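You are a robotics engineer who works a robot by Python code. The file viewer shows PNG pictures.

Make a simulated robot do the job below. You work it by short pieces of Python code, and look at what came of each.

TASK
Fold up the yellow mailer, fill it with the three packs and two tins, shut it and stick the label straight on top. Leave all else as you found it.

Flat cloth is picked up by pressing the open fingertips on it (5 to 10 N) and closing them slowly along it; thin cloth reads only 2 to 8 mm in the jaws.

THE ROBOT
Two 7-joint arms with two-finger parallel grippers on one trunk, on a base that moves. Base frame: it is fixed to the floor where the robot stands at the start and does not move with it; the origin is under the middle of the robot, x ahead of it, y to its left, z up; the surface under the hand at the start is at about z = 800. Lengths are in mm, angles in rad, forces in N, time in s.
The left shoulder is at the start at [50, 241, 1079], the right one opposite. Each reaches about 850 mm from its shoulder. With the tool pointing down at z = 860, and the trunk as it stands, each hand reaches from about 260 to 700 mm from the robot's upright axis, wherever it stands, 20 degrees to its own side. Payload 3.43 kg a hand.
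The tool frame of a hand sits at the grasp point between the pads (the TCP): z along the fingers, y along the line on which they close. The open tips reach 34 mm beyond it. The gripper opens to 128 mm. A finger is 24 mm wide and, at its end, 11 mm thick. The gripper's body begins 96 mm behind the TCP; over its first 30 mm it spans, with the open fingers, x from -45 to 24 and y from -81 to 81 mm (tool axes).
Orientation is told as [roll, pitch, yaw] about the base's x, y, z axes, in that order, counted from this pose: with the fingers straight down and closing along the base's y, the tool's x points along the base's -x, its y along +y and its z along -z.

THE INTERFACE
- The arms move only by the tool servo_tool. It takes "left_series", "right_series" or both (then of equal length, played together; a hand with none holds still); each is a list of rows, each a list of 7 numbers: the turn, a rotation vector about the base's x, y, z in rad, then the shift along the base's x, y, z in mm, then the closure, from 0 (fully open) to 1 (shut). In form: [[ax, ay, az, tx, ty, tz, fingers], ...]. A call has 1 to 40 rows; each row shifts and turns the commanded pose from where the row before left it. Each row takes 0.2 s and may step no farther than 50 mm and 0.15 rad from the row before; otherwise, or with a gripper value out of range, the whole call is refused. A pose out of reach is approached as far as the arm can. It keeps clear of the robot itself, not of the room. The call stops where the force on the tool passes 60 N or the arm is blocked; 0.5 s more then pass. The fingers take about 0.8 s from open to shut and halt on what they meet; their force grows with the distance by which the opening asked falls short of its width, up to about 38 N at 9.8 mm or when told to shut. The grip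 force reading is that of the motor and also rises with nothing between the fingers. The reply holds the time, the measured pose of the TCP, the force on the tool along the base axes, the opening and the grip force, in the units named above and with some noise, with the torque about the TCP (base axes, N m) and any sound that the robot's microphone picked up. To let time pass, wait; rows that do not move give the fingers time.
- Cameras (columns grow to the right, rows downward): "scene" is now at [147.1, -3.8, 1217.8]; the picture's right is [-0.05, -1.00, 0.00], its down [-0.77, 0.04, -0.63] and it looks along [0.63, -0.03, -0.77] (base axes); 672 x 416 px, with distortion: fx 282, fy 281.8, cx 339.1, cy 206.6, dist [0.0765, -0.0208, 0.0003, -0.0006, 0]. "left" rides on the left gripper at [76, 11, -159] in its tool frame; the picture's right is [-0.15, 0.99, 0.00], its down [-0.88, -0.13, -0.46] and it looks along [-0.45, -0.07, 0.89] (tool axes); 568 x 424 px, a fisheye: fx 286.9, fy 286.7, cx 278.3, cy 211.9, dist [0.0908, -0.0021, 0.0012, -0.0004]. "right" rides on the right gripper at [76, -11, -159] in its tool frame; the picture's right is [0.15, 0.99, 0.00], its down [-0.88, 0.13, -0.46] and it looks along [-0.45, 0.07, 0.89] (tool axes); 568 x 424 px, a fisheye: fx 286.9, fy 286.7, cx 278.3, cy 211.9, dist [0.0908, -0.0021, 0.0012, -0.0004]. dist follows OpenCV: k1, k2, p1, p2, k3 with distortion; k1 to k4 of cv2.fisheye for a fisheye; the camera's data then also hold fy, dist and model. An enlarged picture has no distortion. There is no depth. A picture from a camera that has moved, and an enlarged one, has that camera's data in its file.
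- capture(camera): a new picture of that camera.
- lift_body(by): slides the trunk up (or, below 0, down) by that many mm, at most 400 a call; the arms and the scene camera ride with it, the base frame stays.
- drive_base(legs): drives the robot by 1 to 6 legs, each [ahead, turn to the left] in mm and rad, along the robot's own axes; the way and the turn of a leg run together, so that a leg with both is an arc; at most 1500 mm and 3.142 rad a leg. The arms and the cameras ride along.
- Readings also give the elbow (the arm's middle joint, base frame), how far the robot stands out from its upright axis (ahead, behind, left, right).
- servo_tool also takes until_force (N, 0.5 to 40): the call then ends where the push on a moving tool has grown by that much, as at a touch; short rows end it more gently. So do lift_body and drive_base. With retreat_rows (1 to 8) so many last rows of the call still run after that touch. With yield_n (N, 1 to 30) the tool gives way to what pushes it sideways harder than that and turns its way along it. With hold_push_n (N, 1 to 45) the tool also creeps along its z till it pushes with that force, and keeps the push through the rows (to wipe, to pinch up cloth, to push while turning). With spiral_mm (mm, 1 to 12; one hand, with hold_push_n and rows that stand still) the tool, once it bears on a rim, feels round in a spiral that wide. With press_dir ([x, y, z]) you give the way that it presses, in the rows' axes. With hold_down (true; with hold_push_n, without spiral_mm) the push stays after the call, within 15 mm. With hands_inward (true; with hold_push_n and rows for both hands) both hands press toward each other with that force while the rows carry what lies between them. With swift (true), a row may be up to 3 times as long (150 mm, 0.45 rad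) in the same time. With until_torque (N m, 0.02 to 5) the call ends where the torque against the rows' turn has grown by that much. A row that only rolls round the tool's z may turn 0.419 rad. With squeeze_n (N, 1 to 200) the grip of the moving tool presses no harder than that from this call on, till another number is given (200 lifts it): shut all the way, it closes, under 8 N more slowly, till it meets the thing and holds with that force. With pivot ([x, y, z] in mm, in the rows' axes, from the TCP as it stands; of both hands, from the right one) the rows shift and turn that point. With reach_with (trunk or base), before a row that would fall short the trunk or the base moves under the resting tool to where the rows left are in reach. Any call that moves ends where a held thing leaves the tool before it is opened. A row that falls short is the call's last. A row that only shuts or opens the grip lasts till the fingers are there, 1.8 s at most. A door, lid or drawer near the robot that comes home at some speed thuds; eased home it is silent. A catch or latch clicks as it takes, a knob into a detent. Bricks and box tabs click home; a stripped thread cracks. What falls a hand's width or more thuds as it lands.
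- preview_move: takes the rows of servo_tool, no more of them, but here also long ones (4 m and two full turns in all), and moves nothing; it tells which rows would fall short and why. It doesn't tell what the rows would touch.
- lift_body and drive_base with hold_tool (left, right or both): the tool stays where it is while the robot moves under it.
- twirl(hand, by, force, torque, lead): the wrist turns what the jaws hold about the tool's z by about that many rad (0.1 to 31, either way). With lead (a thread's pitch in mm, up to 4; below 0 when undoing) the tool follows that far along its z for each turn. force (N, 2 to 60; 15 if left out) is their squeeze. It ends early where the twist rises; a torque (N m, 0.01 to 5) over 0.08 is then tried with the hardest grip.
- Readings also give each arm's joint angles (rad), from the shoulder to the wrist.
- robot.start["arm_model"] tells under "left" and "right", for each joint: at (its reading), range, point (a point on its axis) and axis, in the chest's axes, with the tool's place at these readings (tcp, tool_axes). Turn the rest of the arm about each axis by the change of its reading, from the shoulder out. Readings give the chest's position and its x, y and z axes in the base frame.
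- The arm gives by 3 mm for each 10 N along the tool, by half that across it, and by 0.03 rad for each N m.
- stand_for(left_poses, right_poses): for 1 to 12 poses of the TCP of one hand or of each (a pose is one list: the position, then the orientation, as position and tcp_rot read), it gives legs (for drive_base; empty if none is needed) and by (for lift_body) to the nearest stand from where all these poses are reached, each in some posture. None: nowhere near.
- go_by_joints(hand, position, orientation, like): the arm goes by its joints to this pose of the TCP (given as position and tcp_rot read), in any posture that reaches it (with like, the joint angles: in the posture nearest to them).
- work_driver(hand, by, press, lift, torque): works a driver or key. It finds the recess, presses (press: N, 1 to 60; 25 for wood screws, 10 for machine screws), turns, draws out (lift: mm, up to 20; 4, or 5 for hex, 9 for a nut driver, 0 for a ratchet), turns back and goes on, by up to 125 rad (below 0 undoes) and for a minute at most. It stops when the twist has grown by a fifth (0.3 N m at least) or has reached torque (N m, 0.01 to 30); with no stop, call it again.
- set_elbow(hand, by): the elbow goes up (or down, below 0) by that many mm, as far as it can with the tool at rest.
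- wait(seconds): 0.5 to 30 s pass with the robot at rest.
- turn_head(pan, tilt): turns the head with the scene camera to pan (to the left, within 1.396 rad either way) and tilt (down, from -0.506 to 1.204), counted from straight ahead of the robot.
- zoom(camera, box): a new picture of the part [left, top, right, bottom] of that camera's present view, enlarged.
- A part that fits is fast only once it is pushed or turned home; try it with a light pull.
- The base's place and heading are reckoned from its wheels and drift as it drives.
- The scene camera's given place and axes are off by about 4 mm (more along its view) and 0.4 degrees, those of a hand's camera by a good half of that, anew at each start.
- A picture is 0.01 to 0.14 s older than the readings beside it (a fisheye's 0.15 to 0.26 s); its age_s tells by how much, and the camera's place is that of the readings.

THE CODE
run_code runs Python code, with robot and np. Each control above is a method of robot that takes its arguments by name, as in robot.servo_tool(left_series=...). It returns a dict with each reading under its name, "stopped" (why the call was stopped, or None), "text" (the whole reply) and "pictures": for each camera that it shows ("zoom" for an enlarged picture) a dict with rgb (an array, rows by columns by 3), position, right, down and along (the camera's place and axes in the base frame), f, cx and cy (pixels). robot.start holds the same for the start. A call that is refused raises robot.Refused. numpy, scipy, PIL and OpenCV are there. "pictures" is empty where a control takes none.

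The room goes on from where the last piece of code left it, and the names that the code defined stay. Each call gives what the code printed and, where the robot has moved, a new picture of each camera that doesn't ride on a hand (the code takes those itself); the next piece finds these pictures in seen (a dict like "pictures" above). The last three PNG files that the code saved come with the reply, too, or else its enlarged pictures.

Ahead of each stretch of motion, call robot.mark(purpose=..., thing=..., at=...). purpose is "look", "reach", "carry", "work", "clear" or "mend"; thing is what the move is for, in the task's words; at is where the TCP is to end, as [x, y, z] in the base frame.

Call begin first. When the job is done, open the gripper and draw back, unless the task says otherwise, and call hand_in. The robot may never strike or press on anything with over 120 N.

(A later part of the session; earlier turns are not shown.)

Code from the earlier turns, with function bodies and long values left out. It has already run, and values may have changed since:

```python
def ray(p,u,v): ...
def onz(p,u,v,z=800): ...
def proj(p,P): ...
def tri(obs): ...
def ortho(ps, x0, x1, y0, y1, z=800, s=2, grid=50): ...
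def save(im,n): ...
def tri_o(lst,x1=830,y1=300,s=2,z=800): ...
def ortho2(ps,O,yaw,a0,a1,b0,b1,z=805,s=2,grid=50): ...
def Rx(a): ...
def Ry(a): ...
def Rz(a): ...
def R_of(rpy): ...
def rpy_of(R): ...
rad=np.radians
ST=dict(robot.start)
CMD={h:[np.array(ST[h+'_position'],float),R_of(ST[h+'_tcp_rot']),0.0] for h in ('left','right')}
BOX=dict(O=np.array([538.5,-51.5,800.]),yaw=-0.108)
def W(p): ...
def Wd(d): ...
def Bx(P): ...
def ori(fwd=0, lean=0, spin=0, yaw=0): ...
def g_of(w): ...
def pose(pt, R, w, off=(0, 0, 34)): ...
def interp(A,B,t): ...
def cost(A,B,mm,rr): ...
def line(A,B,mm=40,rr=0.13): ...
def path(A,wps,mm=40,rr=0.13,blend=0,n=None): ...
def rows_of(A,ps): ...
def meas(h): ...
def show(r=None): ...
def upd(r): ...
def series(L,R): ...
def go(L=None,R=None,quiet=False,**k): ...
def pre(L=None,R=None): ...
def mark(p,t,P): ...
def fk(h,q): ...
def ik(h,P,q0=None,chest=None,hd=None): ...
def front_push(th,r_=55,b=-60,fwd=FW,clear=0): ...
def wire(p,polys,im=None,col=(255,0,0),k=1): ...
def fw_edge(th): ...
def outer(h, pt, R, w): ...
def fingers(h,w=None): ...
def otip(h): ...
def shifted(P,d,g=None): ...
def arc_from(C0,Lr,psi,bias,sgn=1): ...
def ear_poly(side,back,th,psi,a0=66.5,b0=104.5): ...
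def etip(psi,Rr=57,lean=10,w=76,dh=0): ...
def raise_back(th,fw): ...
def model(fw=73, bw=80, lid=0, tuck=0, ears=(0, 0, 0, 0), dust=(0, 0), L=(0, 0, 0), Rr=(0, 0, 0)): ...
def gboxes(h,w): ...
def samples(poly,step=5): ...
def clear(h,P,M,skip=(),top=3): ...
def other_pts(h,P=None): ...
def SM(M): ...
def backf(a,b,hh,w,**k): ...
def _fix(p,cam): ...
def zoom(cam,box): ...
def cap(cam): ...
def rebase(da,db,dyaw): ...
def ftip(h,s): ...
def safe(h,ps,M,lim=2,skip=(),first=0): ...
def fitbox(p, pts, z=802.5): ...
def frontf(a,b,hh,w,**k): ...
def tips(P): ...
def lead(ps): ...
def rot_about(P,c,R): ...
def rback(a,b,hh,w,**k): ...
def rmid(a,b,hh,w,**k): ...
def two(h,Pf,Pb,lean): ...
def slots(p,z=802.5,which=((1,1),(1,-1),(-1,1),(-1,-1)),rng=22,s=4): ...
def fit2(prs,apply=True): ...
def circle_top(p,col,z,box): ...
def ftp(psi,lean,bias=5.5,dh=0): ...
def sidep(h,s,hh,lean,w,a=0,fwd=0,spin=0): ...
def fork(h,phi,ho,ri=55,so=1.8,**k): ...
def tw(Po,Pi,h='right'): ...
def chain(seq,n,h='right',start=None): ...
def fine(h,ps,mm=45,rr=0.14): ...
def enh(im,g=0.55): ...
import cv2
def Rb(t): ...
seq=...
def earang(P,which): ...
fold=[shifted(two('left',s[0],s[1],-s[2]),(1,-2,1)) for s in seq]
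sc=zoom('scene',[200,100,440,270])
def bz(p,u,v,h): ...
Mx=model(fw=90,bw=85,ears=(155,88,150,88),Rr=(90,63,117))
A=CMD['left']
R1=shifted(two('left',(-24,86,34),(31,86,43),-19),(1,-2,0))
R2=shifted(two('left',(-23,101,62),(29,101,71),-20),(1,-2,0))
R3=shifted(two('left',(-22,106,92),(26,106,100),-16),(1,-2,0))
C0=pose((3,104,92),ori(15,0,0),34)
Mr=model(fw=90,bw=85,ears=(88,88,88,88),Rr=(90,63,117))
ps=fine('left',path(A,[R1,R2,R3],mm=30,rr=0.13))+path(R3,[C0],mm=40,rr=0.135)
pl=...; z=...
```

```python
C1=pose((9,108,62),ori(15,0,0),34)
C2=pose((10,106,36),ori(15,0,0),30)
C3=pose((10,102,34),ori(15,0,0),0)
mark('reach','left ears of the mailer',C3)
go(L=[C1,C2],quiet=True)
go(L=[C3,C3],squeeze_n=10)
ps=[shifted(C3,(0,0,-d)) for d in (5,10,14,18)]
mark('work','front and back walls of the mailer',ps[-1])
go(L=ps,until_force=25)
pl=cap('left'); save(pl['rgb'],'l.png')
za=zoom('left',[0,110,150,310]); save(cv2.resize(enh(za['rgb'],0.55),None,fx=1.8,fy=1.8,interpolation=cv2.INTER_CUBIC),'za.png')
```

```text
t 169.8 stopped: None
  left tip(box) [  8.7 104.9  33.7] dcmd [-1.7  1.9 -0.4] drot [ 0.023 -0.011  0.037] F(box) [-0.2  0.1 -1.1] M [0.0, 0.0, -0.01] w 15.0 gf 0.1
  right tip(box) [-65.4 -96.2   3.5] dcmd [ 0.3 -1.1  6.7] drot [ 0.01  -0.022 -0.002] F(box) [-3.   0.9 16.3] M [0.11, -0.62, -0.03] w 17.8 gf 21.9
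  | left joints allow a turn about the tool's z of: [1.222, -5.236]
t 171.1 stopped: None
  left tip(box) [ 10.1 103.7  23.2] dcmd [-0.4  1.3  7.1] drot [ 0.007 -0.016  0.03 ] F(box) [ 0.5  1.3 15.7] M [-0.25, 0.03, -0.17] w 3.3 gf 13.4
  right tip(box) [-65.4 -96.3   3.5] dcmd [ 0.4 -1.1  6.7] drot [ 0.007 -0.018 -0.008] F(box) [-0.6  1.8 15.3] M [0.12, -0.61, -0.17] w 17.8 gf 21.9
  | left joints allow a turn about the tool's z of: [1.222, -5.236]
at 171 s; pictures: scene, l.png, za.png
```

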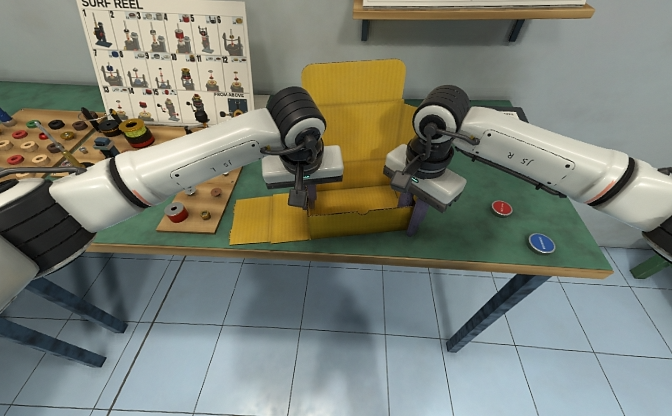

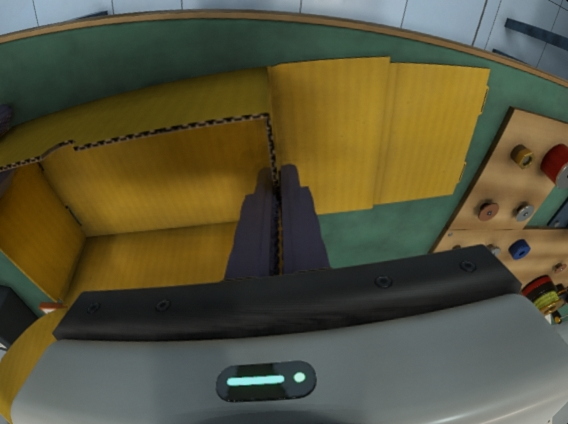

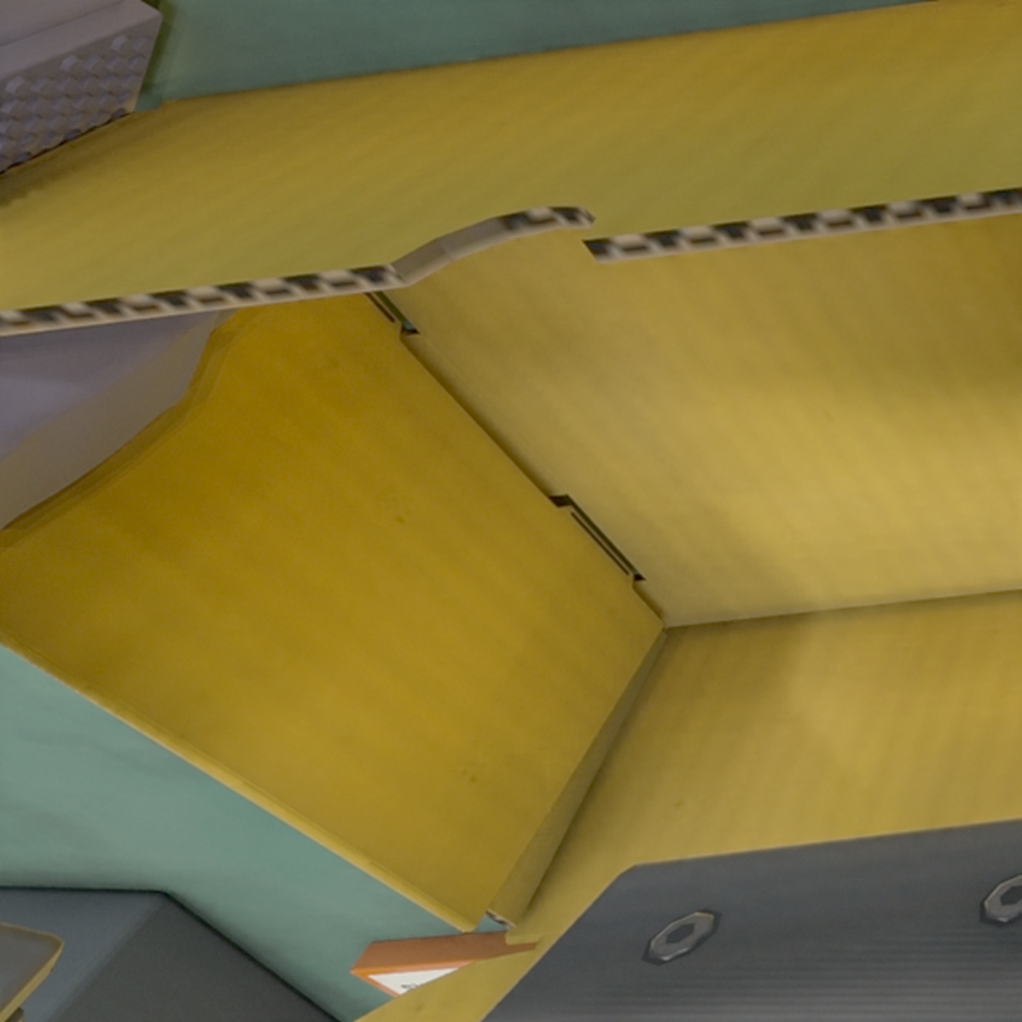

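```python
m=meas('right')
Rr0=(m[0]+Wd((0,0,4)),CMD['right'][1],g_of(18.6))
psR=[Rr0]*5
psL=[CMD['left']]*2+[shifted(CMD['left'],(0,0,-d)) for d in (4,8,12)]
mark('work','front and back walls of the mailer',psL[-1])
go(L=psL,R=psR,until_force=25)
za=zoom('left',[0,110,150,310]); save(cv2.resize(enh(za['rgb'],0.55),None,fx=1.8,fy=1.8,interpolation=cv2.INTER_CUBIC),'za.png')
```

```text
t 172.7 stopped: None
  left tip(box) [ 11.  103.2  11.8] dcmd [0.6 0.9 7.7] drot [ 0.003 -0.014  0.028] F(box) [ 0.   1.9 14.9] M [-0.37, 0.02, -0.27] w 3.2 gf 13.8
  right tip(box) [-64.6 -98.9   4.3] dcmd [ 1.5 -2.6 -3.2] drot [0.003 0.004 0.   ] F(box) [2.5 3.9 0.2] M [0.1, -0.07, -0.08] w 20.2 gf 5.0
  | left joints allow a turn about the tool's z of: [1.222, -5.236]
  | right joints allow a turn about the tool's z of: [4.363, -1.745]
at 173 s; pictures: scene, za.png
```

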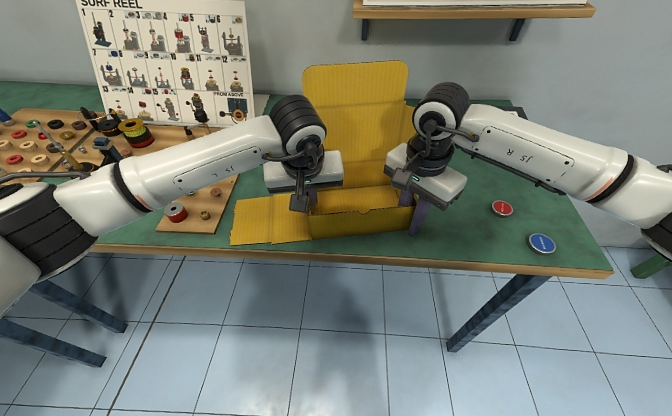

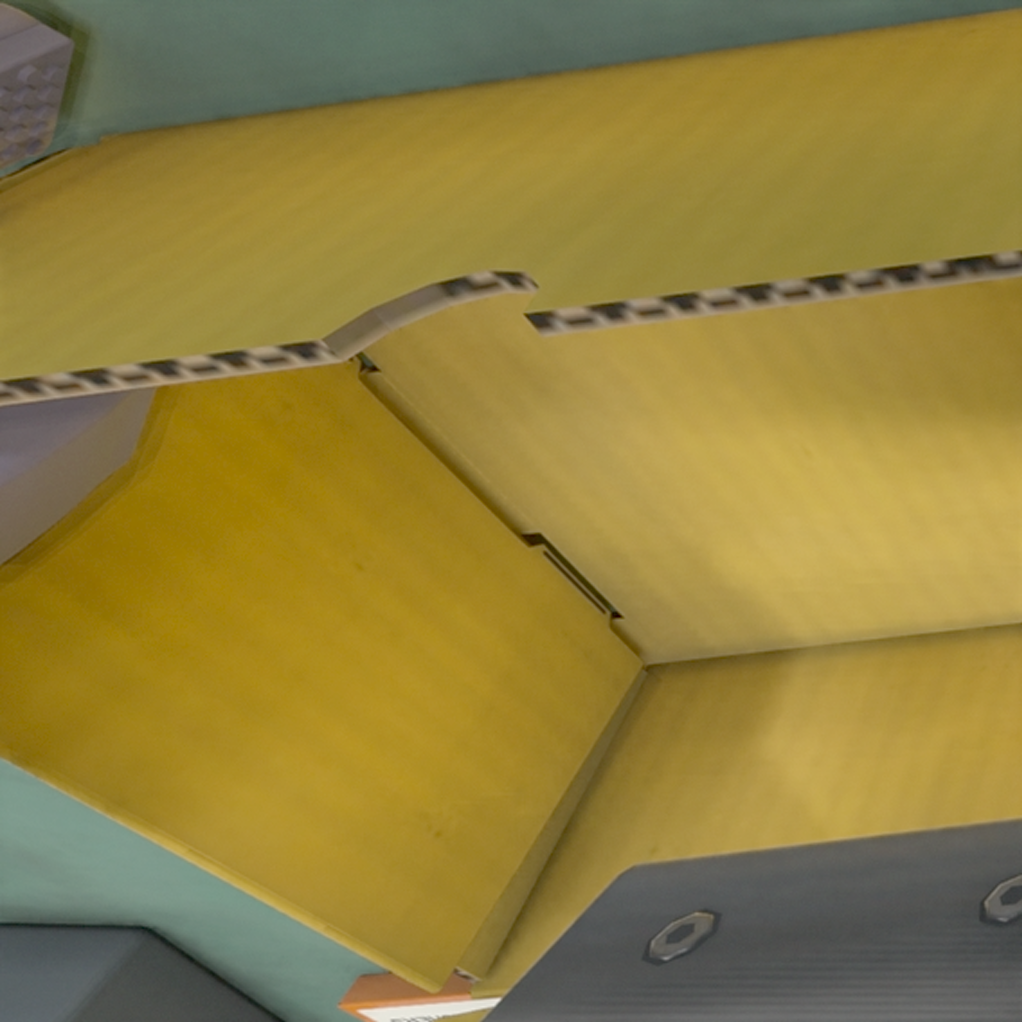

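```python
za=zoom('left',[25,265,95,335])
im=cv2.resize(enh(za['rgb'],0.55),None,fx=1.6,fy=1.6,interpolation=cv2.INTER_CUBIC); save(im,'za.png')
print(Bx(za['position']),za['f'])
for nm,p in (('inner top corner',(61,-99.75,82)),('+1a',(62,-99.75,82)),('+1b',(61,-98.75,82)),('+1h',(61,-99.75,83)),('wall90',(64.75,-102.75,77)),('wall86',(70,-102.75,77)),('wall84',(72.7,-102.75,77))):
    print(nm,(np.array(proj(za,W(p)))*1.6).round())
zb=zoom('right',[300,215,400,315]); save(cv2.resize(enh(zb['rgb'],0.55),None,fx=1.6,fy=1.6,interpolation=cv2.INTER_CUBIC),'zb.png')
zc=zoom('scene',[290,170,350,230]); save(enh(zc['rgb'],0.7),'zc.png')
```

```text
[-113.17271116  110.04787057  176.41147242] 1268.8
inner top corner [[387. 553.]]
+1a [[395. 557.]]
+1b [[396. 552.]]
+1h [[380. 563.]]
wall90 [[421. 522.]]
wall86 [[460. 544.]]
wall84 [[480. 556.]]
at 173 s; pictures: za.png, zb.png, zc.png
```

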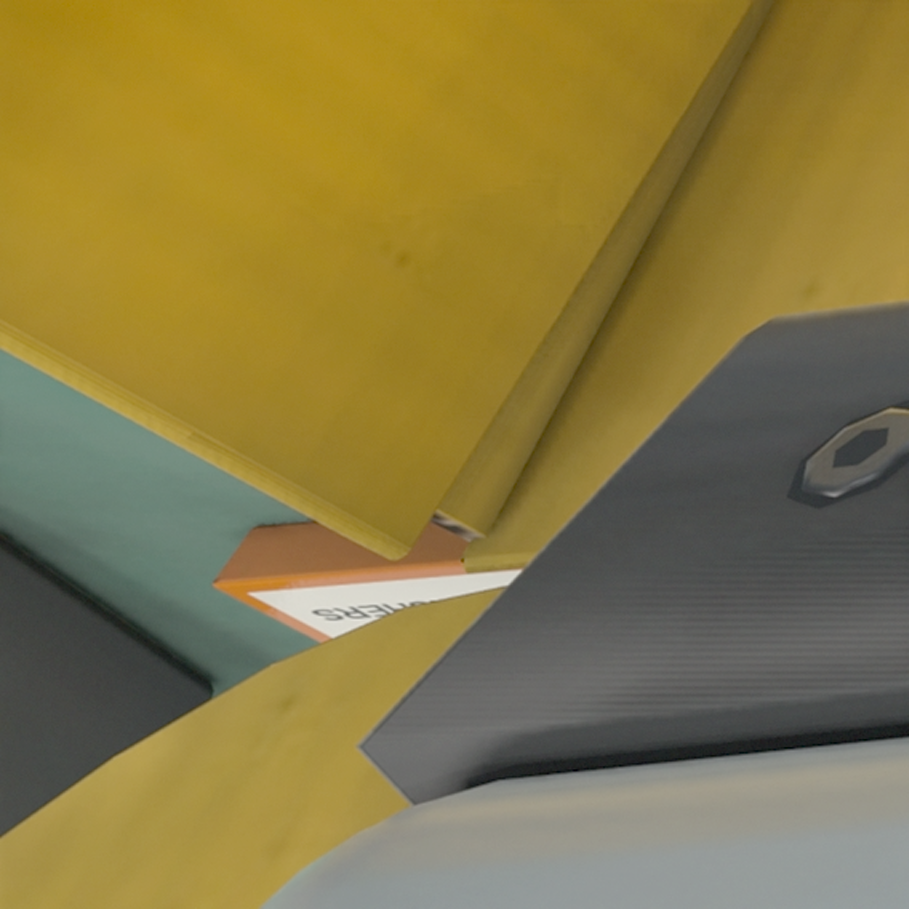

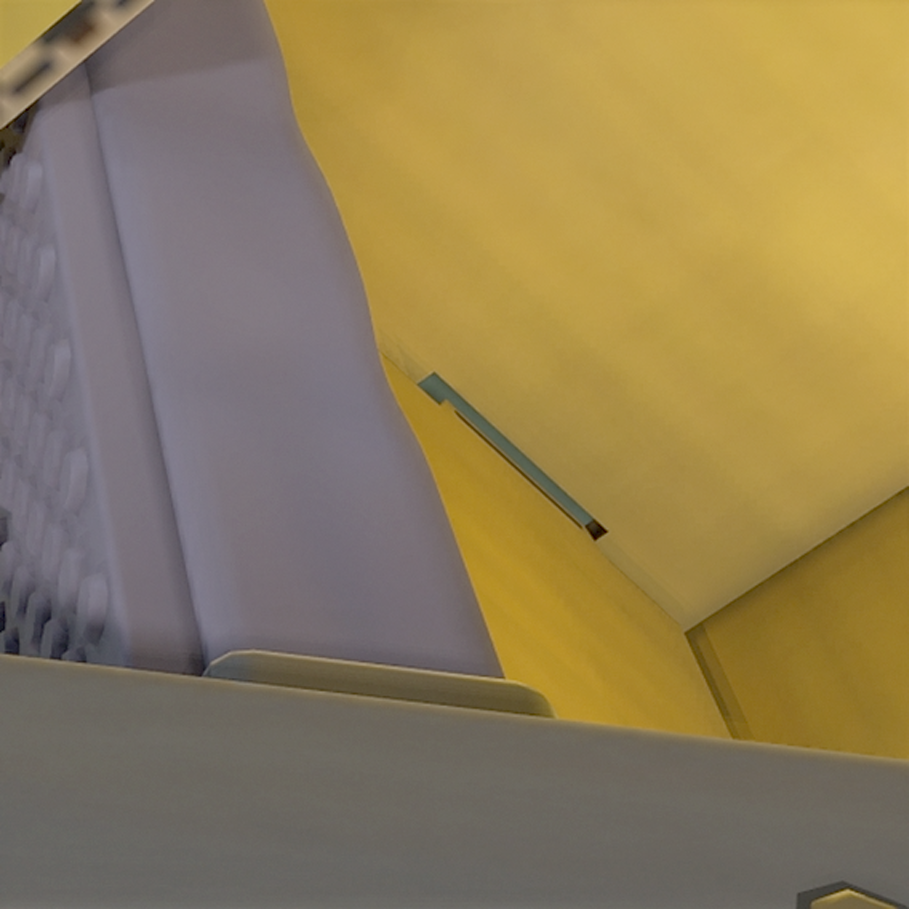

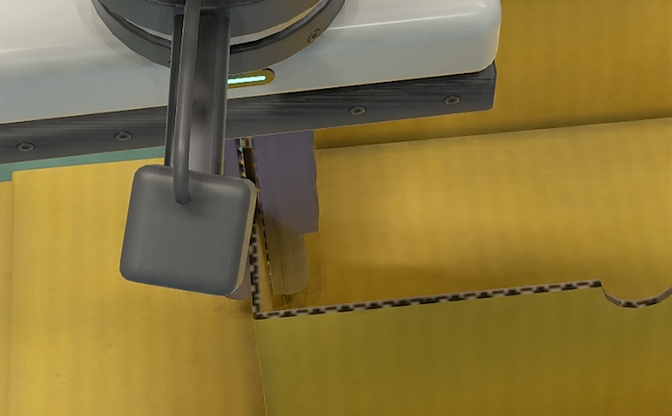

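```python
pl=cap('left')
print(slots(pl,which=((1,1),(-1,1))))
zr=zoom('right',[300,215,400,315])
print('back slot ends via right cam', Bx(onz(zr,432/1.6,373/1.6,802.5)).round(1), Bx(onz(zr,608/1.6,531/1.6,802.5)).round(1))
M=model(fw=90,bw=86,ears=(84,88,82,88),Rr=(90,63,117)); M['other']=other_pts('right')
for a,fw,ln in ((36,12,-67),(40,12,-68),(42,13,-69),(42,10,-69),(44,13,-70)):
    for hh in (89,79):
        P3=pose((a,-103,hh),ori(fw,ln,6),0,off=(0,11,34))
        print(a,fw,ln,tips(P3)[0],clear('left',P3,M,top=5,skip=('i-1','o-1','be-1')))
```

```text
[]
back slot ends via right cam [  23.8 -102.7    2.5] [  52.1 -102.6    2.5]
36 12 -67 [37.0, -107.0, 99.0] [(-1, 'other', 'fin-'), (6, 'other', 'rail'), (6, 'other', 'tip-'), (10, 'other', 'fin+'), (16, 'other', 'tip+')]
36 12 -67 [37.0, -107.0, 89.0] [(2, 'other', 'fin-'), (5, 'other', 'rail'), (14, 'be1', 'hous'), (15, 'fe1', 'hous'), (15, 'other', 'tip-')]
40 12 -68 [41.0, -107.0, 99.0] [(3, 'other', 'fin-'), (7, 'other', 'tip-'), (10, 'other', 'rail'), (13, 'other', 'fin+'), (16, 'other', 'tip+')]
40 12 -68 [41.0, -107.0, 89.0] [(5, 'other', 'fin-'), (9, 'be1', 'hous'), (9, 'other', 'rail'), (13, 'fe1', 'hous'), (16, 'other', 'tip-')]
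42 13 -69 [43.0, -107.0, 99.0] [(4, 'other', 'fin-'), (8, 'other', 'tip-'), (10, 'other', 'rail'), (15, 'be1', 'hous'), (15, 'other', 'fin+')]
42 13 -69 [43.0, -107.0, 89.0] [(7, 'be1', 'hous'), (7, 'other', 'fin-'), (10, 'other', 'rail'), (11, 'fe1', 'hous'), (17, 'd-1', 'tip+')]
42 10 -69 [43.0, -107.0, 99.0] [(6, 'other', 'fin-'), (9, 'other', 'tip-'), (11, 'be1', 'hous'), (12, 'lid', 'plug'), (16, 'other', 'fin+')]
42 10 -69 [43.0, -107.0, 89.0] [(2, 'be1', 'hous'), (8, 'other', 'fin-'), (11, 'fe1', 'hous'), (11, 'lid', 'plug'), (16, 'other', 'rail')]
44 13 -70 [45.0, -106.0, 99.0] [(6, 'other', 'fin-'), (9, 'other', 'tip-'), (11, 'be1', 'hous'), (13, 'other', 'rail'), (16, 'd-1', 'tip+')]
44 13 -70 [45.0, -106.0, 89.0] [(3, 'be1', 'hous'), (9, 'other', 'fin-'), (10, 'fe1', 'hous'), (12, 'other', 'rail'), (15, 'd-1', 'tip+')]
at 173 s; pictures: 476_zoom.png
```

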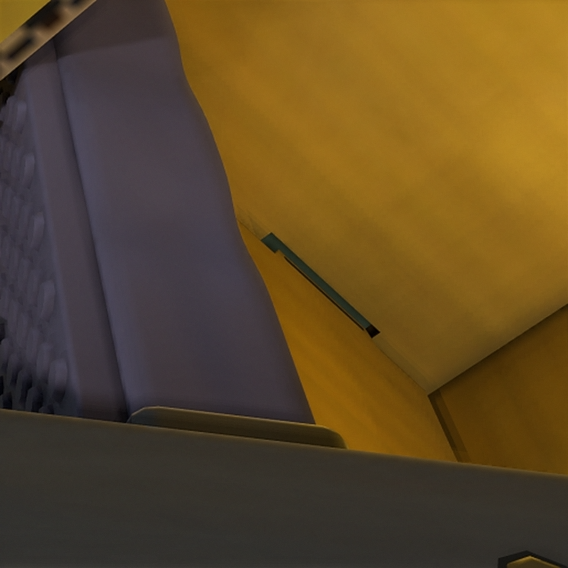

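```python
m=meas('right'); 
Ru=(m[0]+Wd((0,0,15)),CMD['right'][1],g_of(18.6))
Rt=(Ru[0],Ru[1],g_of(11.5))
mark('work','right inner wall of the mailer',Ru)
go(R=[Ru,Rt,Rt],quiet=True)
show()
M['other']=other_pts('right')
A=meas('left')
P0=(A[0].copy(),A[1].copy(),g_of(22))
P1=pose((6,103,90),ori(12,-6,3),22)
P2=pose((18,25,106),ori(12,-40,5),0)
P2b=pose((34,-70,102),ori(12,-62,6),0)
ps=fine('left',[P0]+path(P0,[P1,P2,P2b],mm=40,rr=0.13,blend=15))
for P in ps: print(tips(P),clear('left',P,M))
if safe('left',ps,M,lim=2,first=3):
    mark('reach','rim of the right inner wall of the mailer',P2b)
    go(L=ps,squeeze_n=200)
    pl=cap('left'); save(pl['rgb'],'l.png')
```

```text
t 174.2 stopped: None
  left tip(box) [  8.5 102.1   9.1] dcmd [-2.2 -0.2  5. ] drot [ 0.004 -0.02   0.026] F(box) [-2.2 -1.1 13. ] M [-0.5, -0.1, -0.2] w 4.2 gf 11.2
  right tip(box) [ -64.5 -102.5   16.6] dcmd [ 0.1 -3.2 -2.7] drot [-0.006  0.001 -0.008] F(box) [ 1.6  0.8 -2.1] M [-0.05, -0.05, -0.17] w 18.6 gf 22.7
  | right joints allow a turn about the tool's z of: [4.363, -1.745]
[[9.0, 91.0, 9.0], [8.0, 113.0, 9.0]] [(0, 'be1', 'tip+'), (2, 'be1', 'fin+'), (2, 'fe1', 'fin+')]
[[8.0, 92.0, 47.0], [7.0, 114.0, 46.0]] [(1, 'be1', 'tip+'), (3, 'fe1', 'tip+'), (18, 'fe1', 'fin+')]
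[[7.0, 90.0, 84.0], [6.0, 112.0, 82.0]] [(14, 'be1', 'tip+'), (15, 'fe1', 'tip+'), (24, 'be1', 'tip-')]
[[9.0, 78.0, 94.0], [8.0, 95.0, 90.0]] [(18, 'be1', 'tip+'), (21, 'fe1', 'tip+'), (38, 'be1', 'tip-')]
[[11.0, 64.0, 98.0], [10.0, 76.0, 93.0]] [(27, 'be1', 'tip+'), (33, 'fe1', 'tip+'), (49, 'lid', 'tip-')]
[[14.0, 50.0, 101.0], [13.0, 58.0, 97.0]] [(43, 'be1', 'tip+'), (47, 'lid', 'tip-'), (48, 'lid', 'tip+')]
[[16.0, 36.0, 103.0], [16.0, 40.0, 101.0]] [(45, 'lid', 'tip+'), (45, 'lid', 'tip-'), (48, 'b', 'tip+')]
[[19.0, 19.0, 105.0], [19.0, 19.0, 105.0]] [(42, 'lid', 'tip-'), (43, 'lid', 'tip+'), (46, 'b', 'tip+')]
[[24.0, -10.0, 104.0], [24.0, -10.0, 104.0]] [(37, 'lid', 'tip-'), (38, 'lid', 'tip+'), (38, 'other', 'tip-')]
[[29.0, -40.0, 103.0], [29.0, -40.0, 103.0]] [(25, 'other', 'fin-'), (27, 'other', 'tip-'), (32, 'lid', 'tip+')]
[[34.0, -70.0, 102.0], [34.0, -70.0, 102.0]] [(15, 'other', 'fin-'), (19, 'other', 'tip-'), (26, 'be1', 'hous')]
[(0, 'be1', 'tip+'), (1, 'be1', 'tip+'), (14, 'be1', 'tip+'), (18, 'be1', 'tip+'), (27, 'be1', 'tip+'), (43, 'be1', 'tip+'), (45, 'lid', 'tip+'), (42, 'lid', 'tip-'), (37, 'lid', 'tip-'), (25, 'other', 'fin-'), (15, 'other', 'fin-')]
every row is in reach
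t 177.6 stopped: None
  left tip(box) [ 32.3 -65.9 100. ] dcmd [-1.9  3.4 -1. ] drot [0.027 0.03  0.022] F(box) [0.2 0.6 0.4] M [0.02, 0.02, 0.0] w 0.0 gf 29.2
  right tip(box) [ -65.3 -101.9   17. ] dcmd [-0.7 -3.1 -2.3] drot [ 0.005  0.004 -0.006] F(box) [0.9 0.8 1.1] M [0.05, -0.04, -0.04] w 12.5 gf 2.2
  | left joints allow a turn about the tool's z of: [0.873, -5.236]
at 178 s; pictures: scene, l.png
```

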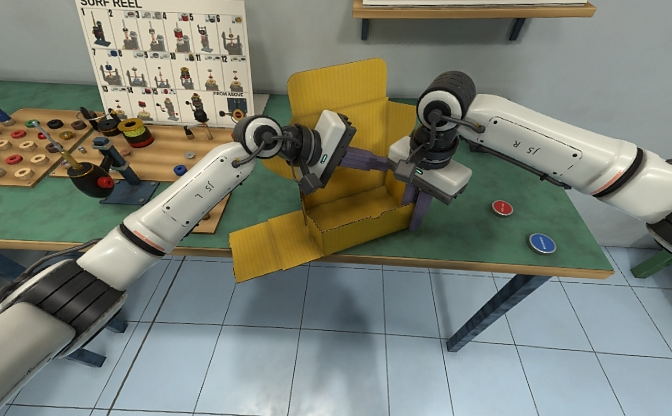

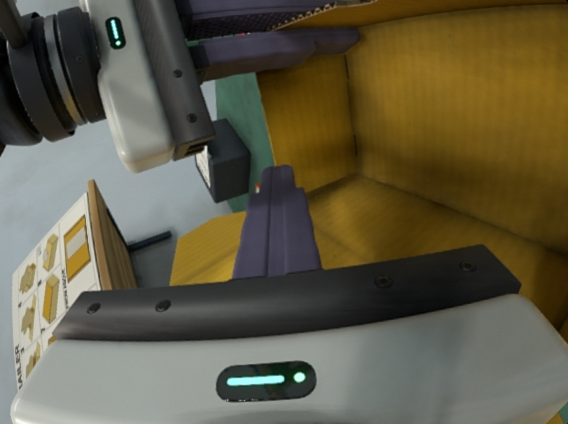

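```python
print(ST['text'])
sc=zoom('scene',[210,40,480,300]); save(cv2.resize(sc['rgb'],None,fx=2,fy=2,interpolation=cv2.INTER_CUBIC),'z.png')
zl=zoom('left',[240,20,420,200]); save(cv2.resize(enh(zl['rgb'],0.6),None,fx=1.6,fy=1.6,interpolation=cv2.INTER_CUBIC),'zl.png')
pr=cap('right'); save(cv2.resize(enh(pr['rgb'],0.7),None,fx=2,fy=2,interpolation=cv2.INTER_CUBIC),'r.png')
```

```text
time: 177.6
left_position: [567.9, -96.2, 916.6]
left_tcp_rot: [-1.059, 0.016, 0.321]
left_force: [0.2, 0.6, 0.4]
left_moment: [0.02, 0.02, 0.0]
left_width: 0.0
left_gripper_force: 29.2
left_joint angles: [0.867, 0.237, -0.866, 1.396, -1.834, 0.897, -2.142]
left_elbow: [292.0, 301.6, 969.3]
right_position: [482.6, -166.3, 851.0]
right_tcp_rot: [-0.023, 0.006, -0.89]
right_force: [0.8, 0.9, 1.1]
right_moment: [0.05, -0.04, -0.04]
right_width: 12.5
right_gripper_force: 2.2
right_joint angles: [1.157, 0.578, -1.199, 1.618, -1.901, 1.737, -1.299]
right_elbow: [298.4, -393.4, 1050.4]
left joints allow a turn about the tool's z of: [0.873, -5.236]
trunk travel left (down, up): [-326.0, 75.0]
robot x, y, heading: [-1.0, -1.2, -0.003]
stands out: [590.0, 280.0, 372.0, 465.0]
chest position: [-0.3, 0.9, 1153.6]
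chest axes: [[1.0, 0.0, 0.0], [0.0, 1.0, 0.0], [0.0, 0.0, 1.0]]
head pan, tilt: [-0.049, 0.883]
at 178 s; pictures: z.png, zl.png, r.png
```

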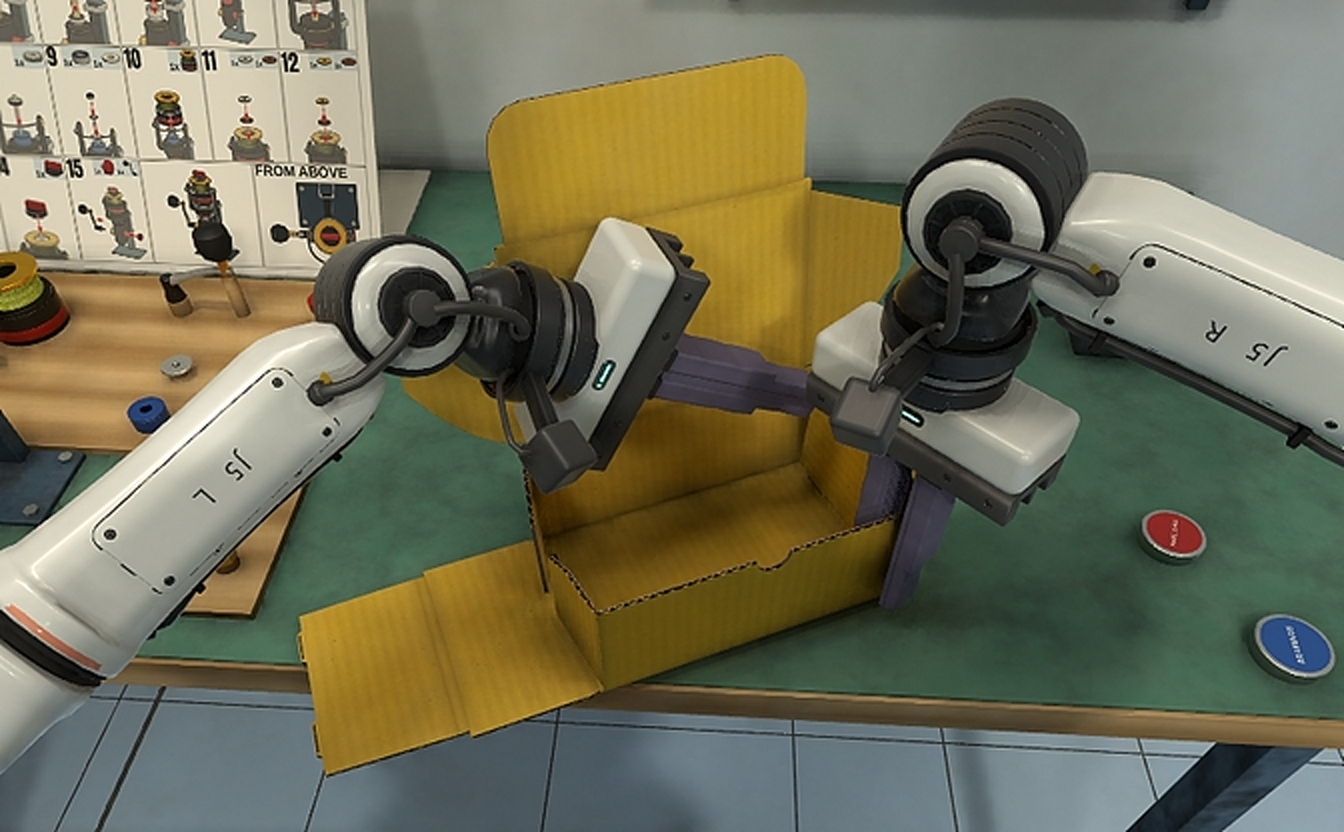

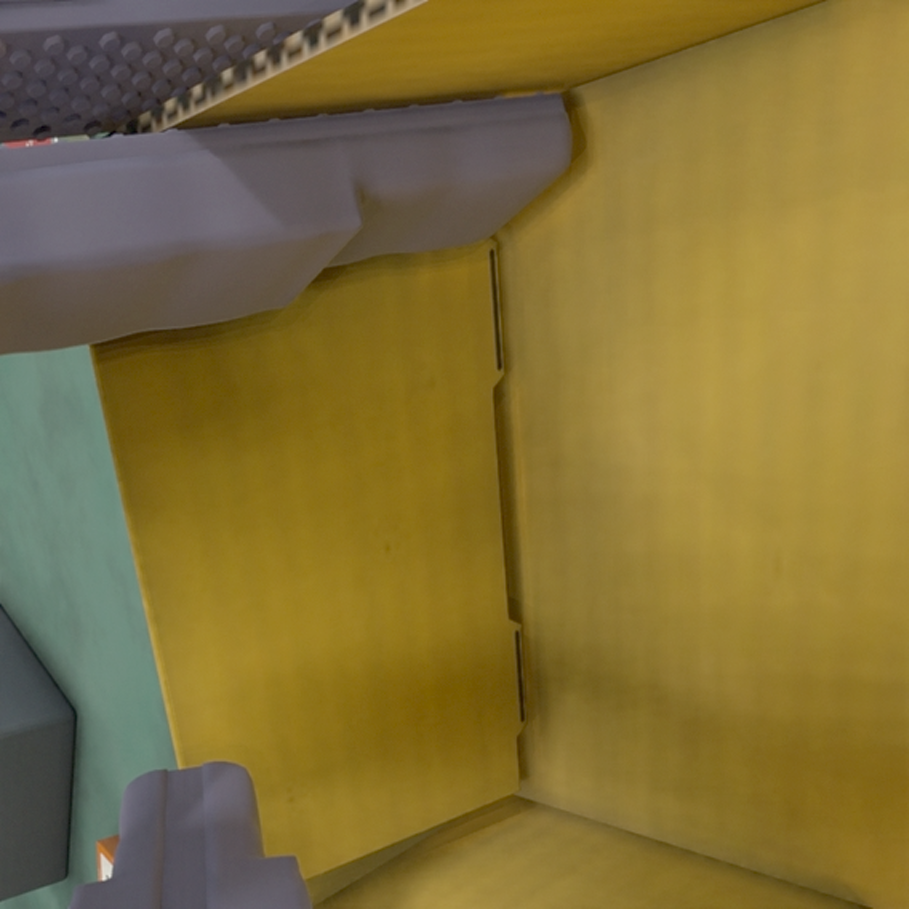

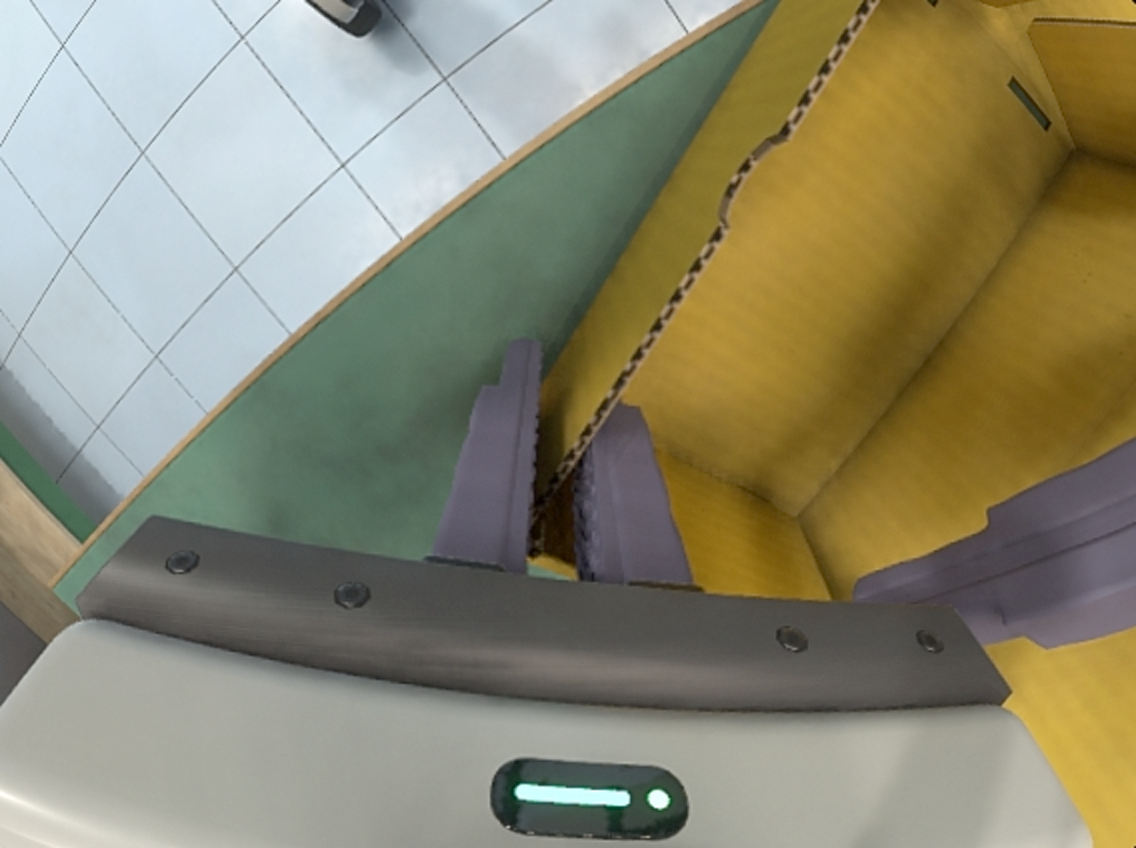

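```python
def wz(p,u,v,h): return np.array(onz(p,u,v,800+h)).ravel()
pts=[(wz(sc,600/2,690/2,4),(-67,104.5)),(wz(sc,300/2,617/2,4),(57,265.5)),(wz(sc,325/2,775/2,4),(-61,265.5)),(wz(sc,425/2,572/2,4),(65,184.5)),(wz(sc,472/2,736/2,4),(-65,184.5)),(wz(pr,1030/2,103/2,2.5),(35,100.5)),(wz(pr,1073/2,150/2,2.5),(64.7,103))]
fit2([(tuple(Bx(p)[:2]),q) for p,q in pts])
print(BOX)
o=ortho2([pr],BOX['O'],BOX['yaw'],-110,110,-130,200,z=802.5,s=3,grid=20); save(o,'o.png')
M=model(fw=90,bw=84,ears=(84,88,82,88),Rr=(90,63,114))
save(wire(sc,list(M.values()),k=2),'z.png')
print(tips(meas('right')),tips(meas('left')))
M['other']=other_pts('right')
print(clear('left',meas('left'),M,top=5))
```

```text
fit [-19.1  -0.7] 0.2701 res [[1.1, 0.5], [-1.0, -1.1], [1.6, 2.5], [-3.1, -3.1], [-1.3, -0.7], [0.7, 2.0], [1.9, 0.0]]
{'O': array([521.50813926, -62.67547602, 800.        ]), 'yaw': np.float64(0.3347875920681964)}
[[-77.0, -87.0, 17.0], [-66.0, -83.0, 17.0]] [[32.0, -77.0, 100.0], [32.0, -77.0, 100.0]]
[(2, 'd1', 'wrist'), (2, 'lid', 'plug'), (5, 'd1', 'plug'), (5, 'lid', 'wrist'), (6, 'tuck', 'plug')]
at 178 s; pictures: o.png, z.png
```

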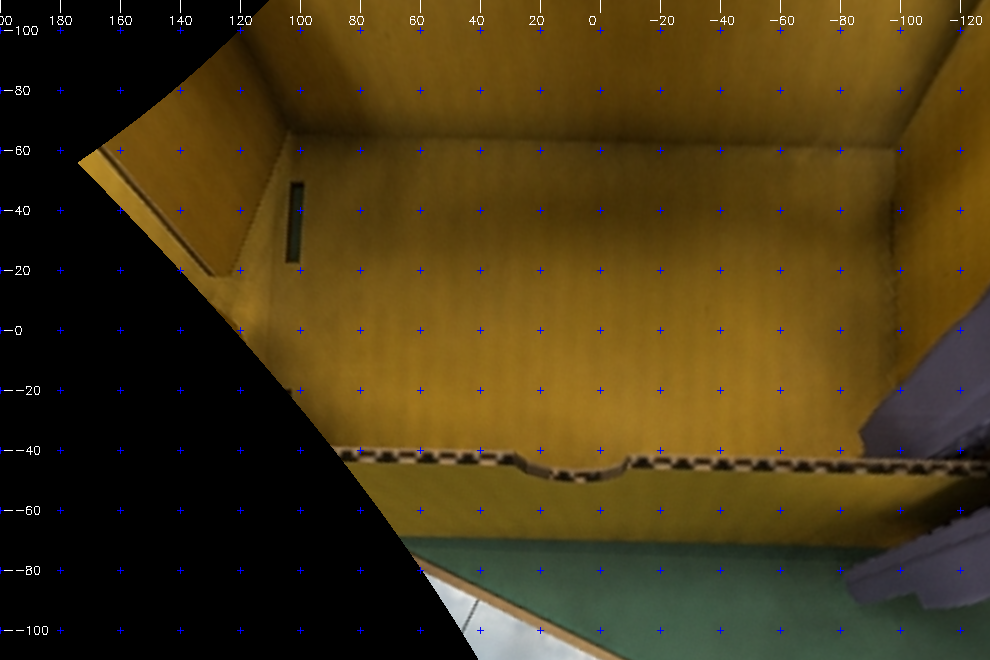

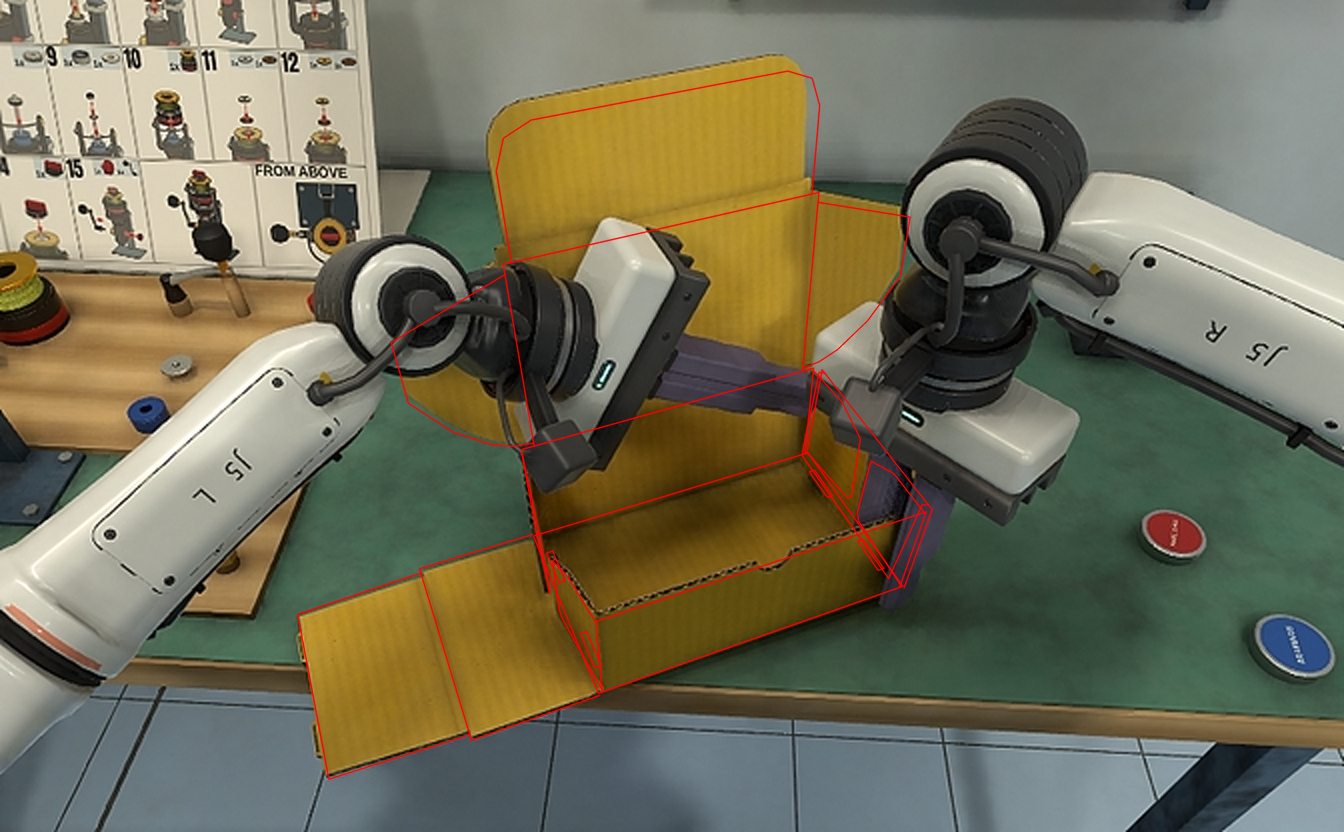

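```python
rebase(-2,1.5,-0.024)
M=model(fw=92,bw=84,ears=(84,88,82,88),Rr=(90,63,114)); M['other']=other_pts('right')
A=CMD['left']
Q1=pose((17,-30,104),ori(8,-50,-8),0)
Q2=pose((6,50,104),ori(13,-22,-3),20)
C0=pose((5,107,92),ori(15,0,0),40)
ps=fine('left',path(A,[Q1,Q2,C0],mm=40,rr=0.13,blend=20))
print(clear('left',A,M))
for P in ps: print(tips(P),clear('left',P,M))
if safe('left',ps,M,lim=4):
    mark('mend','left ears of the mailer',C0)
    go(L=ps)
    pl=cap('left'); save(pl['rgb'],'l.png')
    z=zoom('left',[190,40,370,220]); save(wire(z,[M['fe1'],M['be1'],M['f'],M['b'],M['slot135'],M['slot1-35']]),'z.png')
```

```text
[(-1, 'd1', 'wrist'), (-1, 'lid', 'plug'), (3, 'lid', 'wrist')]
[[28.0, -60.0, 103.0], [28.0, -60.0, 103.0]] [(11, 'other', 'fin-'), (16, 'lid', 'plug'), (16, 'other', 'tip-')]
[[20.0, -38.0, 104.0], [20.0, -37.0, 103.0]] [(21, 'other', 'fin-'), (21, 'other', 'tip-'), (33, 'lid', 'plug')]
[[15.0, -17.0, 105.0], [15.0, -14.0, 102.0]] [(31, 'other', 'tip-'), (37, 'other', 'fin-'), (44, 'other', 'hous')]
[[12.0, 2.0, 106.0], [13.0, 9.0, 101.0]] [(41, 'other', 'hous'), (43, 'other', 'rail'), (43, 'other', 'tip-')]
[[9.0, 21.0, 107.0], [10.0, 33.0, 100.0]] [(38, 'other', 'hous'), (39, 'other', 'rail'), (53, 'lid', 'tip+')]
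[[6.0, 38.0, 106.0], [8.0, 57.0, 99.0]] [(33, 'other', 'hous'), (37, 'other', 'rail'), (48, 'be1', 'tip+')]
[[5.0, 55.0, 103.0], [6.0, 81.0, 96.0]] [(27, 'other', 'hous'), (30, 'be1', 'tip+'), (31, 'fe1', 'tip+')]
[[5.0, 71.0, 98.0], [6.0, 104.0, 93.0]] [(22, 'other', 'hous'), (23, 'be1', 'tip+'), (24, 'fe1', 'tip+')]
[[5.0, 87.0, 92.0], [5.0, 127.0, 92.0]] [(18, 'other', 'hous'), (28, 'be1', 'tip+'), (29, 'fe1', 'tip+')]
[(11, 'other', 'fin-'), (21, 'other', 'fin-'), (31, 'other', 'tip-'), (41, 'other', 'hous'), (38, 'other', 'hous'), (33, 'other', 'hous'), (27, 'other', 'hous'), (22, 'other', 'hous'), (18, 'other', 'hous')]
every row is in reach
t 179.9 stopped: None
  left tip(box) [  5.6 111.5  92.2] dcmd [0.4 3.5 0.2] drot [ 0.022 -0.     0.033] F(box) [-0.1 -0.2 -0.4] M [0.01, 0.04, 0.01] w 40.4 gf 0.0
  right tip(box) [-67.6 -88.4  17. ] dcmd [-1.5 -2.9 -2.3] drot [ 0.005  0.005 -0.006] F(box) [ 0.5 -1.3  0. ] M [0.04, 0.01, -0.01] w 12.3 gf 2.0
  | left joints allow a turn about the tool's z of: [1.571, -4.538]
at 180 s; pictures: scene, l.png, z.png
```

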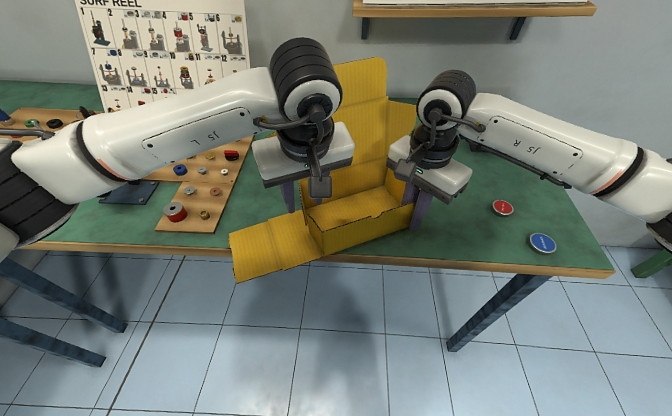

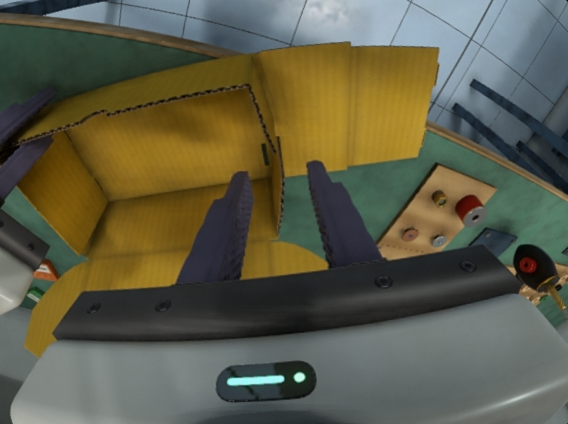

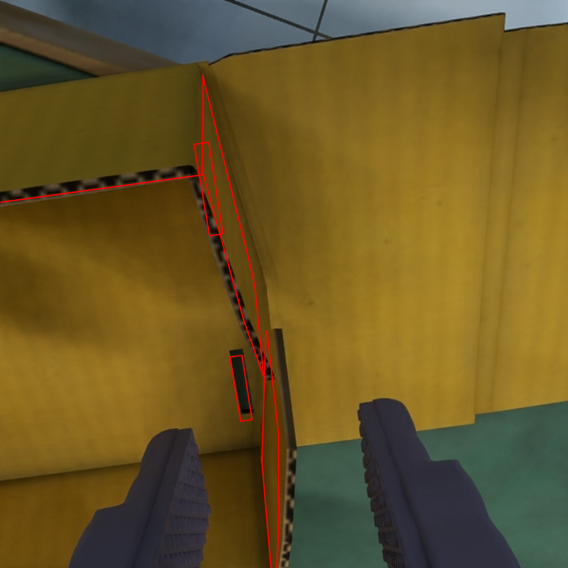

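```python
Rc=ori(15,-1,-1.5)
C1=pose((11,108,62),Rc,38)
C2=pose((13,106,38),Rc,30)
C3=pose((13,102,37),Rc,0)
mark('mend','left ears of the mailer',C3)
go(L=[C1,C2,C3,C3,C3])
c=W((66,104,1.25))
ps=[shifted(rot_about(C3,c,Rb(-rad(t))),(0,0,-d)) for t,d in ((2,1),(4,3),(6,5),(7,7))]
mark('mend','back wall of the mailer',ps[-1])
go(L=ps,until_force=30)
za=zoom('left',[0,110,150,330]); save(cv2.resize(enh(za['rgb'],0.55),None,fx=1.8,fy=1.8,interpolation=cv2.INTER_CUBIC),'za.png')
pr=cap('right'); save(cv2.resize(enh(pr['rgb'],0.7),None,fx=2,fy=2,interpolation=cv2.INTER_CUBIC),'r.png')
```

```text
t 181.0 stopped: None
  left tip(box) [ 11.6 105.6  37.2] dcmd [-1.8  2.8  0.1] drot [ 0.02  -0.005  0.029] F(box) [-1.1 -2.6  0.2] M [-0.28, -0.09, -0.08] w 2.4 gf 38.3
  right tip(box) [-66.6 -87.9  18.9] dcmd [-0.5 -2.3 -0.4] drot [ 0.005  0.003 -0.004] F(box) [1.1 1.8 0.2] M [0.01, -0.05, -0.05] w 12.2 gf 2.0
  | left joints allow a turn about the tool's z of: [1.571, -4.712]
t 182.1 stopped: None
  left tip(box) [  8.9 103.9  34. ] dcmd [-0.3  1.7 10.7] drot [-0.007 -0.007  0.044] F(box) [ 2.7  0.4 22. ] M [-0.78, 0.21, 0.03] w 2.3 gf 38.2
  right tip(box) [-65.9 -89.3  17.8] dcmd [-0.3 -3.6 -1.5] drot [ 0.003 -0.012 -0.011] F(box) [ 2.4 -0.8 -5.8] M [0.02, -0.5, -0.27] w 13.6 gf 7.4
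  | left joints allow a turn about the tool's z of: [1.745, -4.887]
at 182 s; pictures: scene, za.png, r.png
```

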